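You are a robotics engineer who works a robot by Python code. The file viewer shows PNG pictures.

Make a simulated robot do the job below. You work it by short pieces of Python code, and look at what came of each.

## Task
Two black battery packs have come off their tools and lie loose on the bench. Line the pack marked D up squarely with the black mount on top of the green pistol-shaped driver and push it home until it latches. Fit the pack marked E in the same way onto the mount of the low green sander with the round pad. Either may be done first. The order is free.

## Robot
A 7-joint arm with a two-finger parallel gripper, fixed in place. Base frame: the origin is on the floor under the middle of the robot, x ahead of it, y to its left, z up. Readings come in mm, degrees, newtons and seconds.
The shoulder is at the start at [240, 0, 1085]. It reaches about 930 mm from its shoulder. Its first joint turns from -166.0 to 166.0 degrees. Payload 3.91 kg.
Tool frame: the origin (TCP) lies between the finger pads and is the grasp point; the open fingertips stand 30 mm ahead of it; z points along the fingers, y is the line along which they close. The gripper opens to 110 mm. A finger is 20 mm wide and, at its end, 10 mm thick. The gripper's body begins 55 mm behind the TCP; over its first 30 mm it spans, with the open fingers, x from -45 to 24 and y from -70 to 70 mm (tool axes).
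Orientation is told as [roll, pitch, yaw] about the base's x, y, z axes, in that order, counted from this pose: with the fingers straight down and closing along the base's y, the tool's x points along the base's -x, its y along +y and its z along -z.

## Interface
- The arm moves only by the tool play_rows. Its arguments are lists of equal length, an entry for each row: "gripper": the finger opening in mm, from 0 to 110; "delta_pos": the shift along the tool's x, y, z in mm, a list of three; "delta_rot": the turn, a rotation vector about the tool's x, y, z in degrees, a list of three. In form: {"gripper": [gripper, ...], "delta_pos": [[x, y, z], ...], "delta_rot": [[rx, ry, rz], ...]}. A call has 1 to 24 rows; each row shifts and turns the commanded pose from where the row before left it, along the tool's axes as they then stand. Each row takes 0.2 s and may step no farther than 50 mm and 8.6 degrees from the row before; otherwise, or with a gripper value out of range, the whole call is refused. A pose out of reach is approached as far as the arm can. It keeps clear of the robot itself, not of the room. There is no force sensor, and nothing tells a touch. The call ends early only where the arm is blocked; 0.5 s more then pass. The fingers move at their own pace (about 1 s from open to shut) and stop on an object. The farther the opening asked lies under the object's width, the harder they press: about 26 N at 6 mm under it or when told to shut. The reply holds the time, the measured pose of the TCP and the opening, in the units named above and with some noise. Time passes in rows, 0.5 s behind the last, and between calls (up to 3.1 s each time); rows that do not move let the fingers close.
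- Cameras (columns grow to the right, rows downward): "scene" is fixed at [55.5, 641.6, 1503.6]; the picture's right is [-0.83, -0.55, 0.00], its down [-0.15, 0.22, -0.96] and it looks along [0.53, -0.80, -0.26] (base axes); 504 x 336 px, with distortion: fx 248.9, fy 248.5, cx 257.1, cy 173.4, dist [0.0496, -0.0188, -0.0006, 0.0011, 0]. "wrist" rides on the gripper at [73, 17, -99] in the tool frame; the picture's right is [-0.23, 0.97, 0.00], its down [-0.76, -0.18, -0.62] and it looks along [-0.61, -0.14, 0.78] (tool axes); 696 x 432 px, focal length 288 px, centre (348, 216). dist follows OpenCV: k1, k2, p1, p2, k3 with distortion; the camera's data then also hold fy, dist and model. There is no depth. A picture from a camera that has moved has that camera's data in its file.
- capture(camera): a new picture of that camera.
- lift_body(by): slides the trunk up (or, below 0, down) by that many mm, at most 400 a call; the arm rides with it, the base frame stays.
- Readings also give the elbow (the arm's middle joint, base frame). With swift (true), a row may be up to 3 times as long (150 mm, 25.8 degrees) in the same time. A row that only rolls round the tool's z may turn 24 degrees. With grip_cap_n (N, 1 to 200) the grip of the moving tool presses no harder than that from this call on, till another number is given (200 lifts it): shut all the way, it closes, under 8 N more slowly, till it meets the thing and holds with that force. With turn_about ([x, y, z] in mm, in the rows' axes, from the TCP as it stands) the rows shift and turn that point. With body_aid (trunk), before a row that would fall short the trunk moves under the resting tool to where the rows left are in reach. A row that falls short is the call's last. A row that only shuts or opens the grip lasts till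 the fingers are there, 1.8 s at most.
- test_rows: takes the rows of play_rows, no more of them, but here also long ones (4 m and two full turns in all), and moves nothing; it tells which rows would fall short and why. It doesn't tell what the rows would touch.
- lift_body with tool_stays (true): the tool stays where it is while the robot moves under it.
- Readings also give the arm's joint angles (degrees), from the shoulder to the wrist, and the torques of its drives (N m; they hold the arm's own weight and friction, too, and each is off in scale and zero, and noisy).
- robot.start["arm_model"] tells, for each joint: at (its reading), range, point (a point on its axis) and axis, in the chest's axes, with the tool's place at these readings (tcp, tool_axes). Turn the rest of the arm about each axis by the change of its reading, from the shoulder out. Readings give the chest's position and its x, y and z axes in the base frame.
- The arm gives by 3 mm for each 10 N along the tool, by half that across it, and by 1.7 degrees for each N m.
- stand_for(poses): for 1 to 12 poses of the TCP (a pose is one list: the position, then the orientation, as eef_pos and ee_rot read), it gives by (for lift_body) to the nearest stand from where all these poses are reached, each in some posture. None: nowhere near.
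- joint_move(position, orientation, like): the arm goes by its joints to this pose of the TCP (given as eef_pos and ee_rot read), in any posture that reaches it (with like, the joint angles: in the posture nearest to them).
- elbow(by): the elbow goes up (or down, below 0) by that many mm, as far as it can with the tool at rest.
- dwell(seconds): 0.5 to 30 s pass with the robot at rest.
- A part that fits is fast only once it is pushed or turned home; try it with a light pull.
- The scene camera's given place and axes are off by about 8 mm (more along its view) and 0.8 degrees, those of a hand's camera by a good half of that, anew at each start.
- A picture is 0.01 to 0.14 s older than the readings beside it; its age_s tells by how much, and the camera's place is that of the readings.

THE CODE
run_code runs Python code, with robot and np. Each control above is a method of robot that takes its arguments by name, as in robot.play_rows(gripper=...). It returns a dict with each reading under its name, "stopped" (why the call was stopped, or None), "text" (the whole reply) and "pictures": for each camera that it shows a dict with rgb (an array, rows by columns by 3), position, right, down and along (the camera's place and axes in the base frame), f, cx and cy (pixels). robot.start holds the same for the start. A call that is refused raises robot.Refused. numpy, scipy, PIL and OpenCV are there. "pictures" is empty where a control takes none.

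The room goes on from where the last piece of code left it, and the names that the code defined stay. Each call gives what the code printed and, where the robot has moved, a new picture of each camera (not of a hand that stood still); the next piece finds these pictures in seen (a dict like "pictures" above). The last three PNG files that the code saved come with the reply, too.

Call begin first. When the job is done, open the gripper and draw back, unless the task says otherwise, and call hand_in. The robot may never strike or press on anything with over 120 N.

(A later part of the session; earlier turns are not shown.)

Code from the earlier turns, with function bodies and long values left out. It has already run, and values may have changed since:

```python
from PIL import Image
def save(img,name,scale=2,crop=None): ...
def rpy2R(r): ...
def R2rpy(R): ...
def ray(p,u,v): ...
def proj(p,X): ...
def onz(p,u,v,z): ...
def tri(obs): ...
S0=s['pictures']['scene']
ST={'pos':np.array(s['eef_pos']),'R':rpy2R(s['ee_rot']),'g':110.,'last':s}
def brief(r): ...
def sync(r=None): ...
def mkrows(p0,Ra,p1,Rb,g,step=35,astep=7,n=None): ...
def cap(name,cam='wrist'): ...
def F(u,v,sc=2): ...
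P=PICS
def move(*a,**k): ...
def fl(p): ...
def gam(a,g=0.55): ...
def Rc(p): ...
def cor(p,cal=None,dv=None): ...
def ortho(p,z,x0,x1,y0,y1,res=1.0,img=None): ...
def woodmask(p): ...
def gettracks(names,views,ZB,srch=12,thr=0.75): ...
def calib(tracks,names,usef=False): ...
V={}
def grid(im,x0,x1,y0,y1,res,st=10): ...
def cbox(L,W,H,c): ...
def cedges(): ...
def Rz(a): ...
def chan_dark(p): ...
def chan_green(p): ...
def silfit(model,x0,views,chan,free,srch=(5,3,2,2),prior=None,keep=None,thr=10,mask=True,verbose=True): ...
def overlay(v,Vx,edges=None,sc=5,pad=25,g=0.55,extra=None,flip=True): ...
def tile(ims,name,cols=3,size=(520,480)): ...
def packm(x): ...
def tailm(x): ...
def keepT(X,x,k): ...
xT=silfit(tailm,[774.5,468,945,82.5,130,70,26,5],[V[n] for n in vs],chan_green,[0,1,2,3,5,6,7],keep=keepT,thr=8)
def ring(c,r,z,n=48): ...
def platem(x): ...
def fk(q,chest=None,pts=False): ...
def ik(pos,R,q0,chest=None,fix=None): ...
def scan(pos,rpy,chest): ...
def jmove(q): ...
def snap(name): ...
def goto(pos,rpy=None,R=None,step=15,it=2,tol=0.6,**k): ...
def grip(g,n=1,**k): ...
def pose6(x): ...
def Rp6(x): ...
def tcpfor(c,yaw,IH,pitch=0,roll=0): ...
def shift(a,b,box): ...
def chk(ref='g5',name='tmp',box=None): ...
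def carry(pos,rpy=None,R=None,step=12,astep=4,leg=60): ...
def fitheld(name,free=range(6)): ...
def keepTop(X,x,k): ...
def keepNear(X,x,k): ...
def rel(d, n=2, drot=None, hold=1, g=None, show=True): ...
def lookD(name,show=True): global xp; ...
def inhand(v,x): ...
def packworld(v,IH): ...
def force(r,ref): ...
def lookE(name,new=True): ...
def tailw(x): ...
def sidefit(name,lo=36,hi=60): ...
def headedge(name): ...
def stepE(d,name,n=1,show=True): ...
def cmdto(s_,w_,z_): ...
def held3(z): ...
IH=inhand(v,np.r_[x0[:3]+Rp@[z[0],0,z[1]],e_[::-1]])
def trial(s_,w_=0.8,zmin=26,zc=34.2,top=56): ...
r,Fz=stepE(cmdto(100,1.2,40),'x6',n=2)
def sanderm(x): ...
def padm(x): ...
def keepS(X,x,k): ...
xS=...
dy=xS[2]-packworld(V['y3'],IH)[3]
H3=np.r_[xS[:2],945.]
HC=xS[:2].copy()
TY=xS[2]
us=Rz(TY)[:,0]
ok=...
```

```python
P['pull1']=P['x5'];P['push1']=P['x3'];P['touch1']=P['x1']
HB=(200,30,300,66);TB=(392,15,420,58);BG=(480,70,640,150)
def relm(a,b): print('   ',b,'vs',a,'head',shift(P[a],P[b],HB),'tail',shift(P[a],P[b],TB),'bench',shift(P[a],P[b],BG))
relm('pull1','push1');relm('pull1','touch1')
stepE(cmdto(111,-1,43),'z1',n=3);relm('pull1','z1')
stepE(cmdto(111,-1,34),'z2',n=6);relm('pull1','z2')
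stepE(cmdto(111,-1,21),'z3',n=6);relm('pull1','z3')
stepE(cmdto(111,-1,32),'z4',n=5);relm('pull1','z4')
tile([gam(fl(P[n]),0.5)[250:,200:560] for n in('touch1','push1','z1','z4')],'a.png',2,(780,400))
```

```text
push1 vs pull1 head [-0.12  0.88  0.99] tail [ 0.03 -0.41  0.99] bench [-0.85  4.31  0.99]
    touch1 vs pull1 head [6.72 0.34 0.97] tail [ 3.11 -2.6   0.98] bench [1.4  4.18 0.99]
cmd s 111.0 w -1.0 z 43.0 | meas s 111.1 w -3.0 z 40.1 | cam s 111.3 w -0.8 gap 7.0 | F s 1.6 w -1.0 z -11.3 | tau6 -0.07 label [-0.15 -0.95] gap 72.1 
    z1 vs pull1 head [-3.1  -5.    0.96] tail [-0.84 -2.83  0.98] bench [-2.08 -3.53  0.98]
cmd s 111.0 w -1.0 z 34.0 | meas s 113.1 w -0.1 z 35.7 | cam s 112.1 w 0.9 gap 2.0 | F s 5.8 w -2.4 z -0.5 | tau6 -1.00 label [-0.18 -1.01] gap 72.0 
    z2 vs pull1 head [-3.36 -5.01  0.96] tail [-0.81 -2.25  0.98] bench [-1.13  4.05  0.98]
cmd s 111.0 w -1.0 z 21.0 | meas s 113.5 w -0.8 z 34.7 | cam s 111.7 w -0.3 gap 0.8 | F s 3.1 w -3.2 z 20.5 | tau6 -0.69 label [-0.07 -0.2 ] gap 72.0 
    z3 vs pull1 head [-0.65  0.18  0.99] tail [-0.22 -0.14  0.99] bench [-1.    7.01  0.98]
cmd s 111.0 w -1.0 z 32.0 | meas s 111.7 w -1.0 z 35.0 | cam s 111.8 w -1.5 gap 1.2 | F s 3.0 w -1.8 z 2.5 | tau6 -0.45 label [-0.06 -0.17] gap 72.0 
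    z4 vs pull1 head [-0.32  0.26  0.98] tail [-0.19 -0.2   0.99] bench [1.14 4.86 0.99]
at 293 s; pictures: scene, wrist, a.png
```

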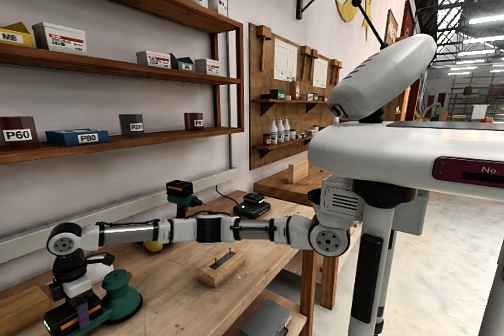

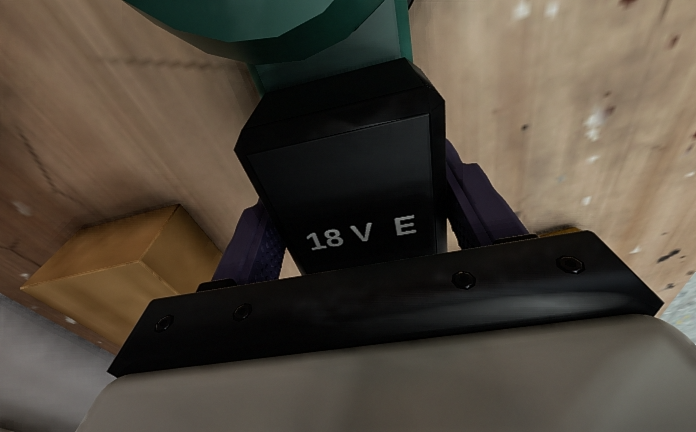

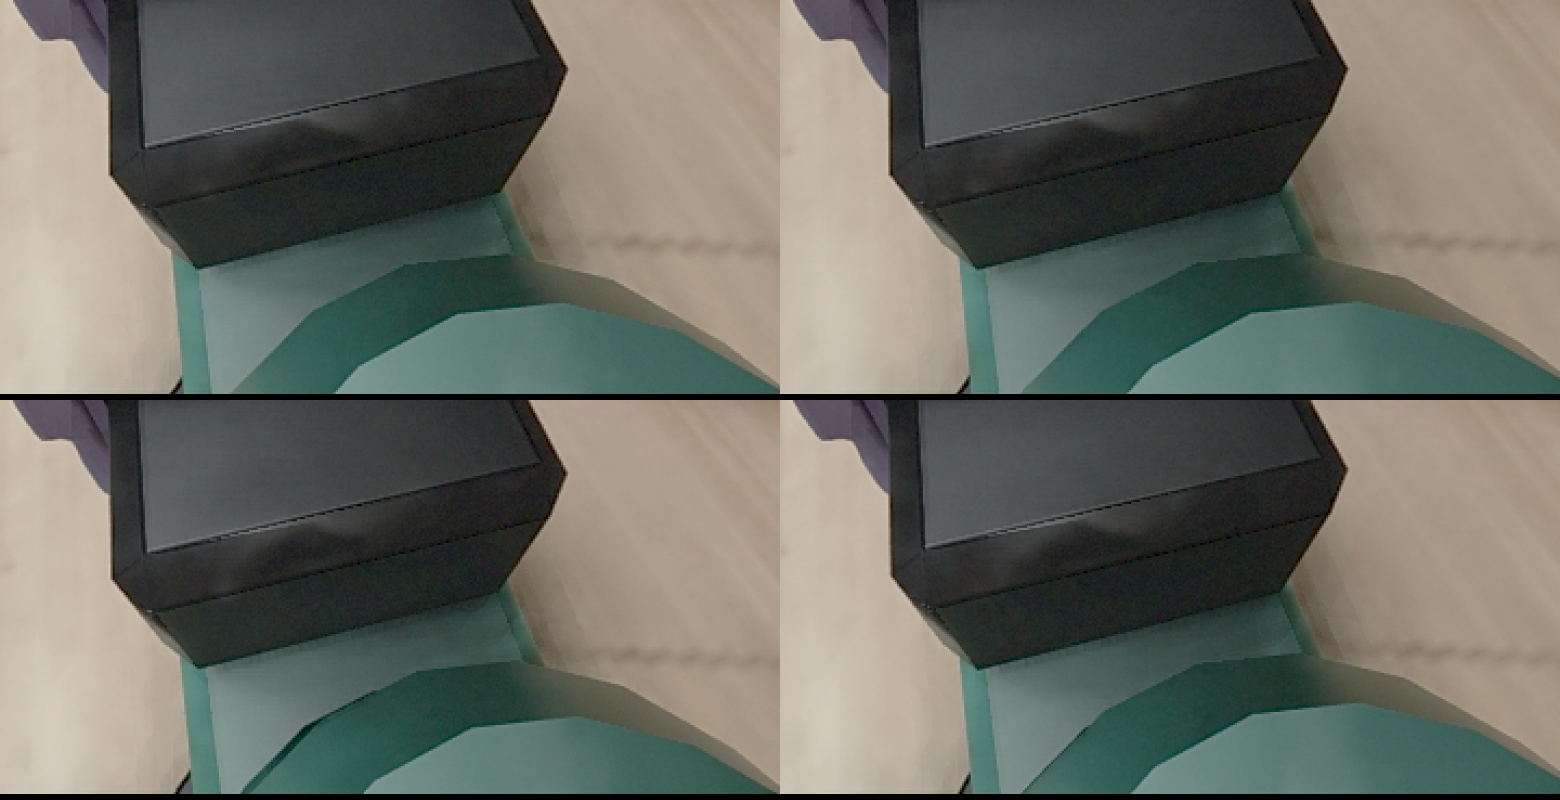

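```python
stepE(cmdto(112,-1.6,33),'z5',n=2)
r=grip(85,2);r=grip(110,1)
snap('z6')
r=rel([0,0,40],n=5);snap('z7')
r=move(ST['pos']+[-20,0,70],step=15)
r=move([680,430,1090],[0,-5,50],step=25);snap('z8')
r=move([650,425,1010],[0,-35,0],step=20);snap('z9')
save(gam(fl(P['z8']),0.6),'a.png',2);save(gam(fl(P['z9']),0.6),'b.png',2)
```

```text
cmd s 112.0 w -1.6 z 33.0 | meas s 111.7 w -1.5 z 35.0 | cam s 110.6 w -0.1 gap -0.3 | F s 1.4 w -1.2 z -0.3 | tau6 -0.13 label [-0.05 -0.17] gap 72.0 
t 294.9 pos [762.6, 436.1, 979.2] rot [-0.1, -2.0, 86.1] gap 84.9 stopped None
   q [-14.3, 82.6, -71.8, 52.9, 73.5, -97.8, -21.4] tau [-1.67, 24.36, 7.26, 1.9, -0.04, 0.2, -0.04] elbow [576.0, 121.2, 1131.5] trunk [-684.0, -2.0]
t 295.9 pos [762.5, 436.1, 979.3] rot [-0.1, -2.0, 86.1] gap 109.7 stopped None
   q [-14.4, 82.6, -71.8, 52.9, 73.5, -97.8, -21.4] tau [-1.24, 24.76, 7.45, 2.01, 0.02, 0.14, -0.09] elbow [576.0, 121.2, 1131.5] trunk [-684.0, -2.0]
cmd [ 763.19  436.17 1018.  ] meas [762.4, 436.8, 1019.3] [-0.1, -2.0, 86.1] gap 109.7 tau [-1.02, 24.98, 7.39, 2.08, 0.06, 0.05, -0.03] 
t 299.4 pos [742.9, 435.6, 1089.5] rot [-0.2, -2.0, 86.1] gap 109.7 stopped None
   q [-15.1, 89.9, -65.9, 54.9, 76.0, -107.4, -18.5] tau [-1.71, 24.09, 7.27, 1.52, 0.02, 0.08, -0.14] elbow [580.9, 125.3, 1182.9] trunk [-676.0, 6.0]
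   err [-0.29 -0.57  1.5 ] ang [ 0.01 -0.17 -0.5 ]
t 301.1 pos [680.1, 429.3, 1090.2] rot [-0.3, -5.1, 49.6] gap 109.7 stopped None
   q [-7.2, 93.9, -73.6, 75.5, 86.6, -102.7, 32.9] tau [-1.73, 21.22, 9.42, -0.26, 0.04, 0.09, -0.13] elbow [590.9, 78.6, 1190.0] trunk [-676.0, 6.0]
   err [ 0.1 -0.7  0.2] ang [-0.12 -0.29 -0.43]
t 303.3 pos [649.8, 426.0, 1010.1] rot [0.1, -35.2, -0.4] gap 109.7 stopped None
   q [-5.6, 89.3, -86.8, 100.1, 55.3, -101.8, 101.4] tau [-1.67, 19.83, 10.35, -0.29, -0.51, -0.09, -0.13] elbow [596.3, 69.6, 1157.3] trunk [-670.0, 12.0]
   err [-0.2  1.   0.1] ang [ 0.08 -0.2  -0.34]
at 303 s; pictures: scene, wrist, a.png, b.png
```

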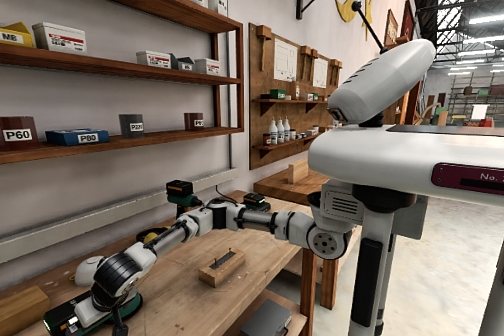

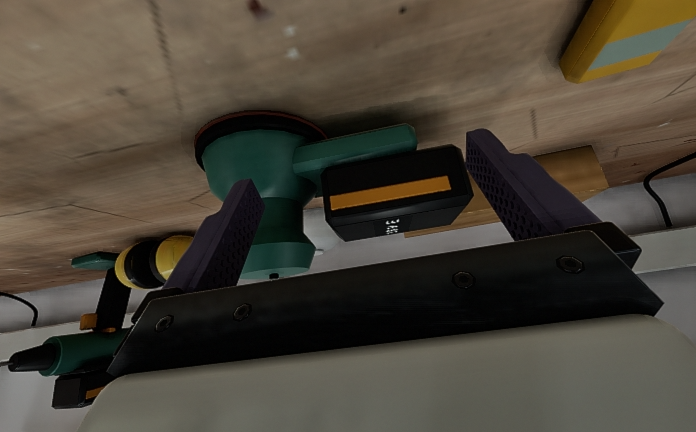

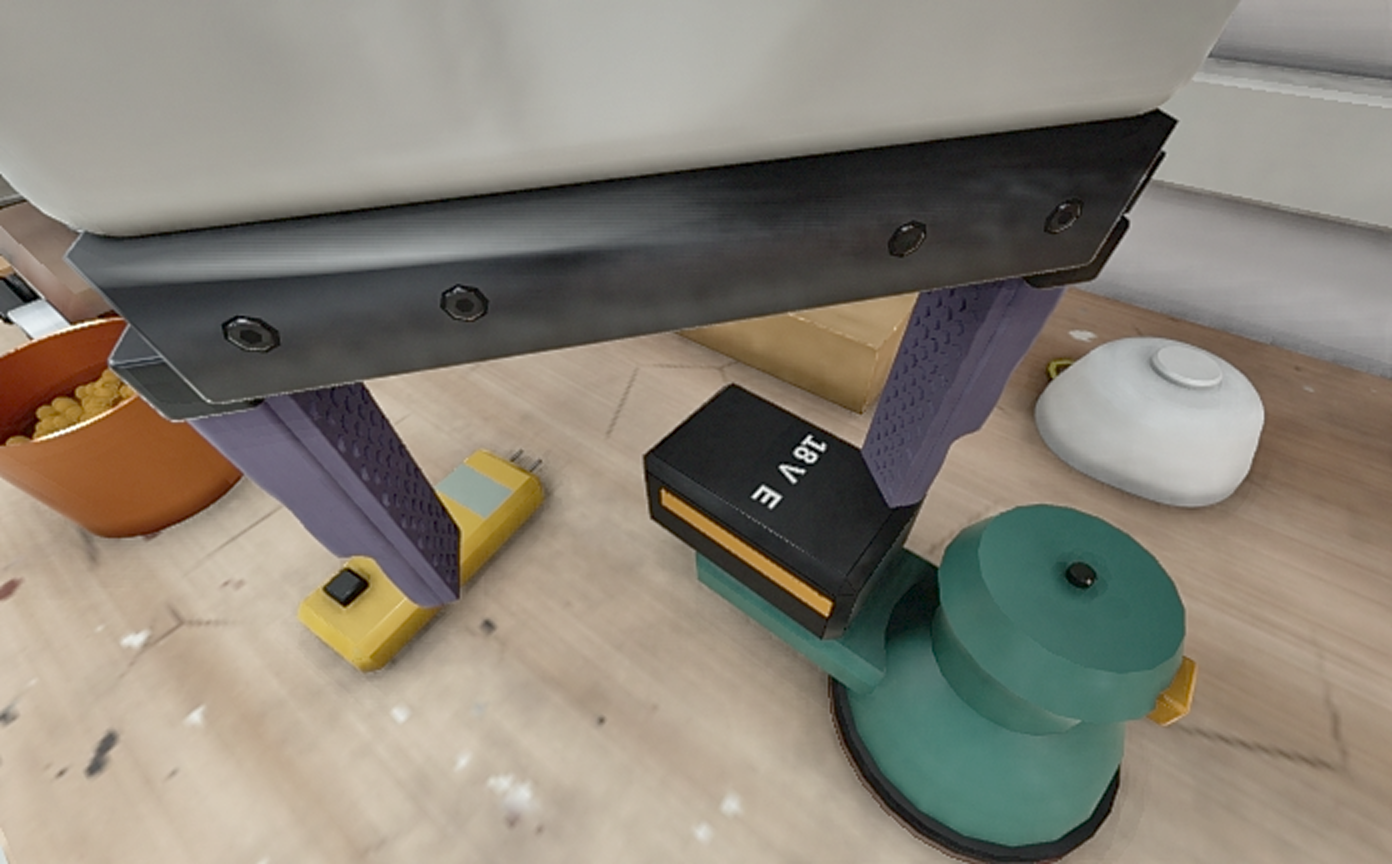

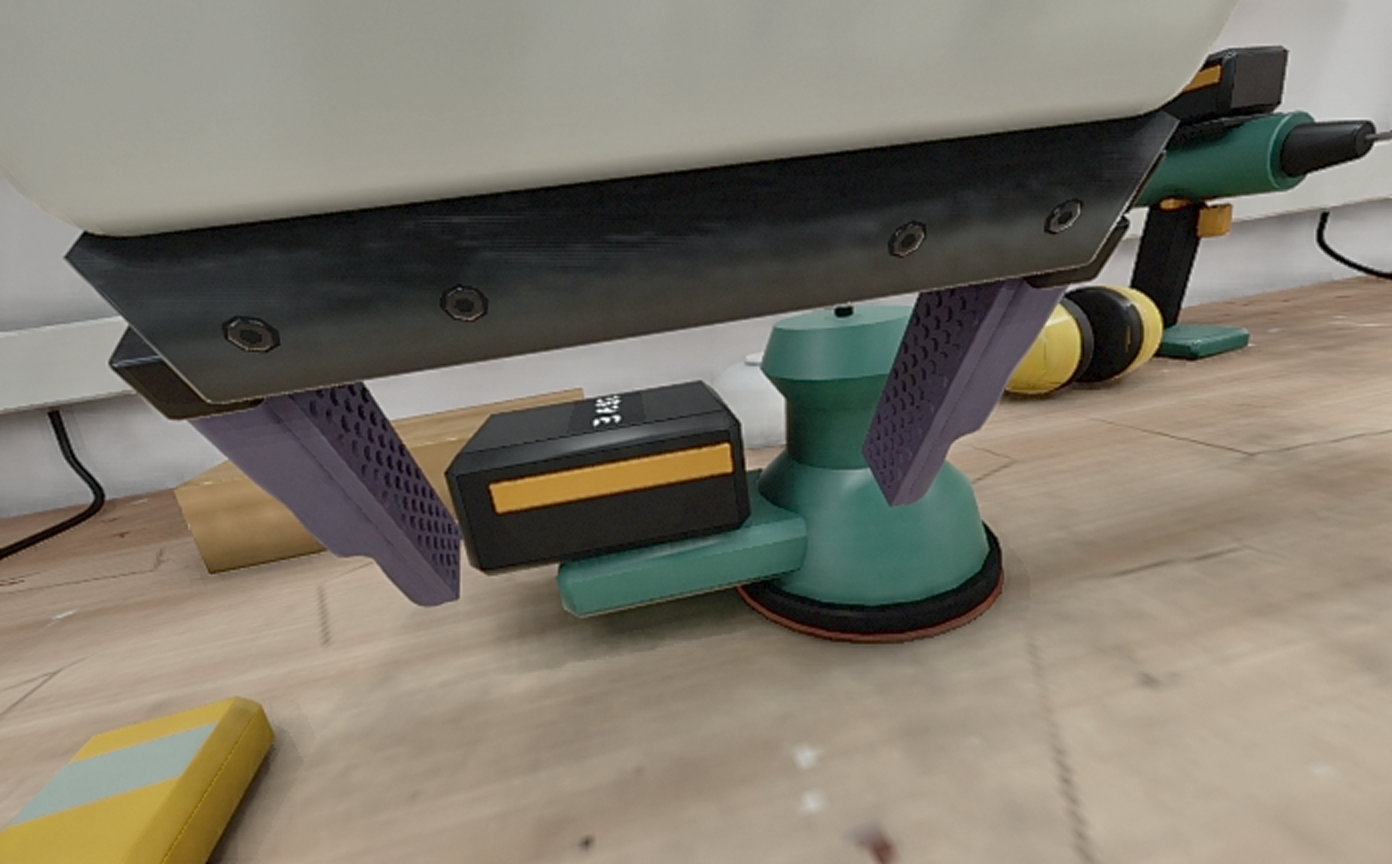

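```python
r=move([600,400,1130],[0,-25,0],step=25)
r=move([560,250,1220],[0,-20,10],step=25)
r=robot.dwell(seconds=3);ST['last']=r
snap('end')
print('sander dot',tri([(V['z8'],*F(1081,574)),(V['z9'],*F(843,308))]))
xs2=silfit(pose6,np.r_[H3[:2]+us[:2]*110,970,TY,0,0],[V['z8'],V['z9']],chan_dark,range(6),srch=(5,3,2),thr=18)
sc=cap('sc9','scene')
tile([gam(S0['rgb'],0.8)[160:,0:320],gam(sc['rgb'],0.8)[160:,0:320]],'a.png',1,(1120,616))
save(gam(fl(P['end']),0.7),'b.png',2)
```

```text
t 305.0 pos [599.6, 400.9, 1129.2] rot [0.3, -25.4, -0.3] gap 109.7 stopped None
   q [-2.6, 104.2, -78.7, 102.1, 81.5, -104.2, 102.6] tau [-1.76, 17.44, 9.24, -2.29, -0.49, -0.06, -0.07] elbow [586.9, 51.6, 1256.1] trunk [-675.0, 8.0]
   err [-0.4  0.9 -0.8] ang [ 0.27 -0.4  -0.17]
t 307.0 pos [557.2, 251.1, 1218.6] rot [0.2, -20.3, 9.8] gap 109.7 stopped None
   q [23.3, 110.9, -59.3, 119.4, 103.3, -105.0, 91.1] tau [-1.76, 13.48, 7.83, -3.93, -0.29, 0.03, -0.11] elbow [554.2, -104.0, 1305.3] trunk [-675.0, 8.0]
   err [-2.8  1.1 -1.4] ang [ 0.24 -0.26 -0.13]
sander dot (array([ 758.29,  334.91, 1022.21]), array([0.31, 0.31]))
n 298 med 0.17 x [764.06 444.13 970.49  86.59  -0.18  -0.28]
at 310 s; pictures: scene, wrist, a.png, b.png
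```

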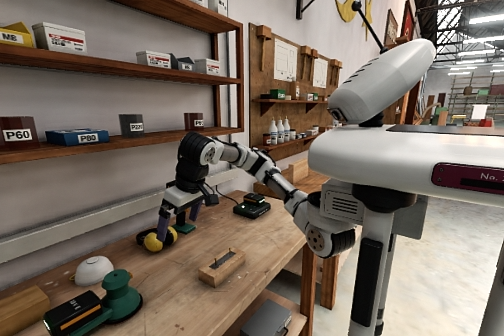

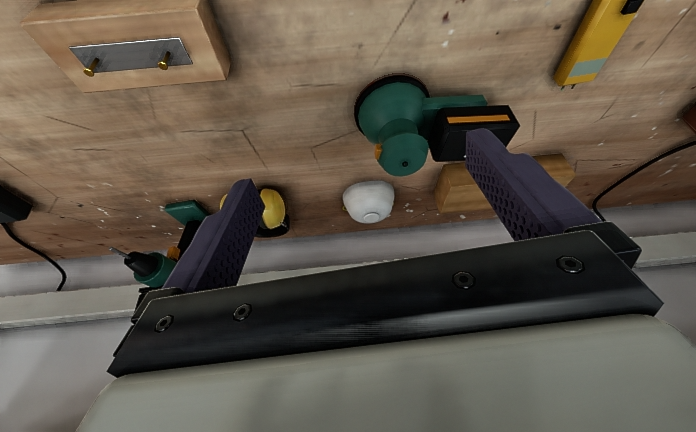

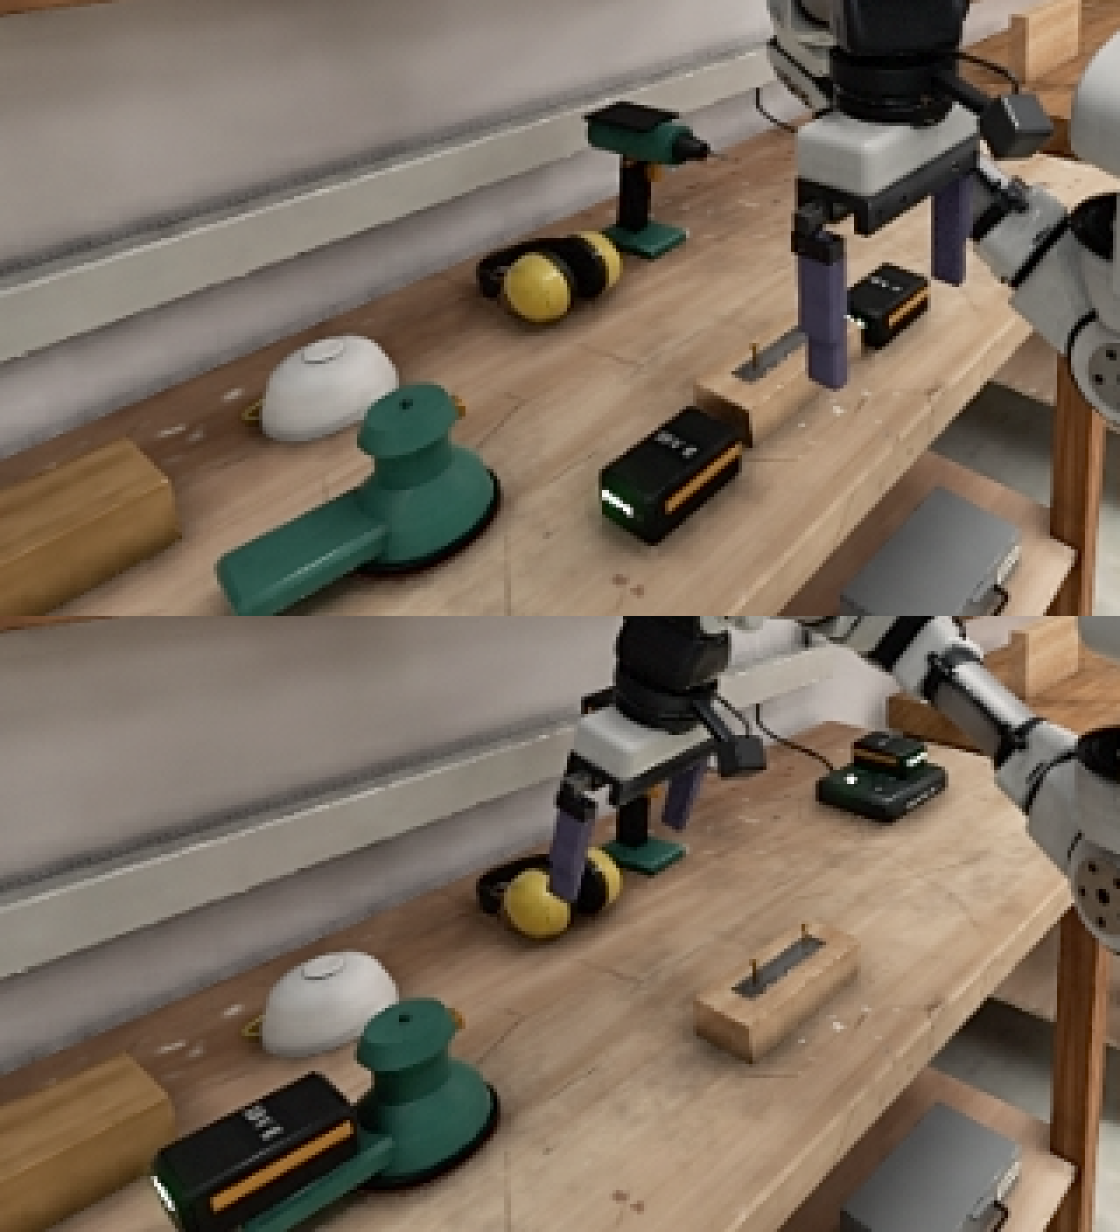

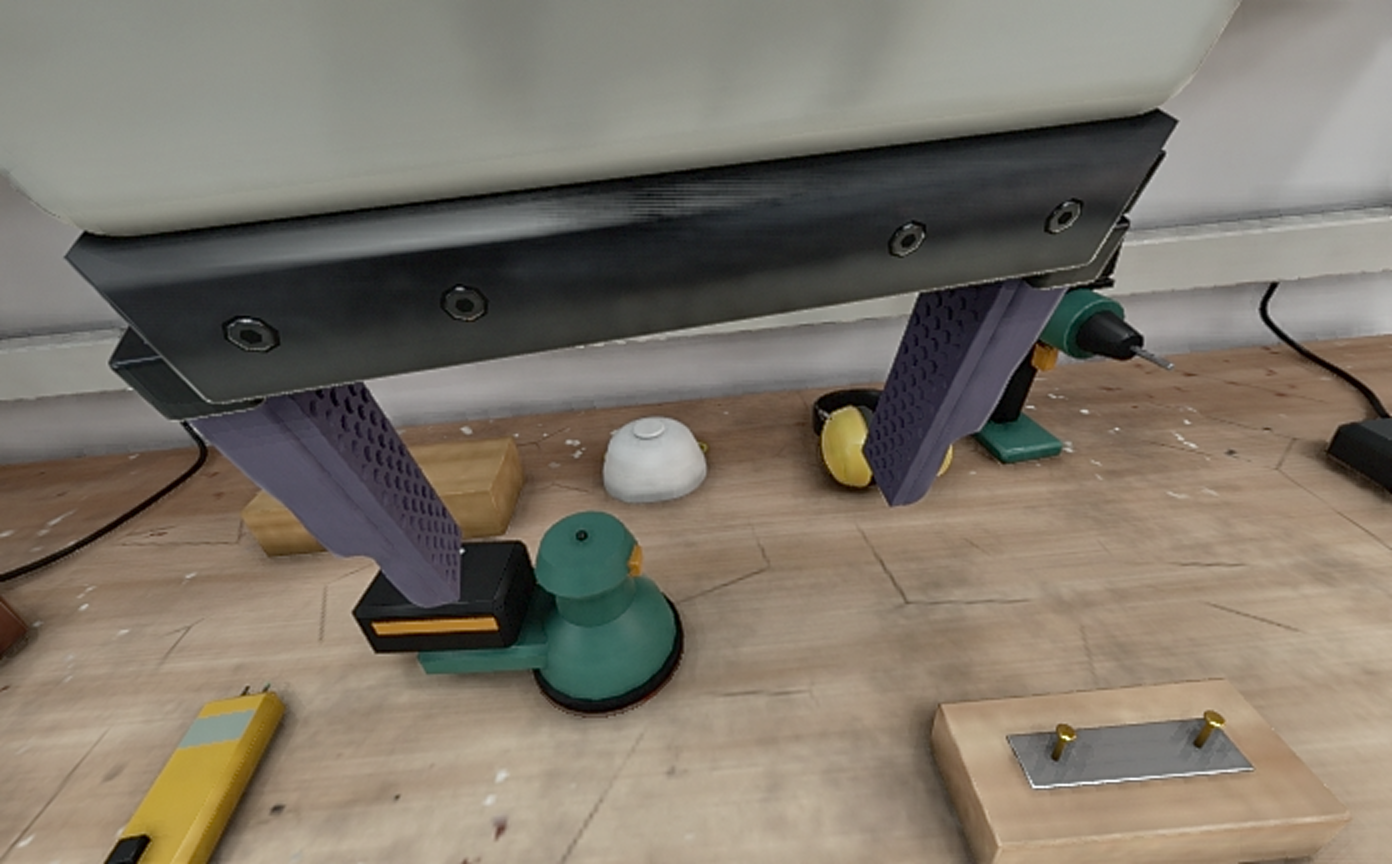

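Request:
hand_in()

```text
Handed in.
```

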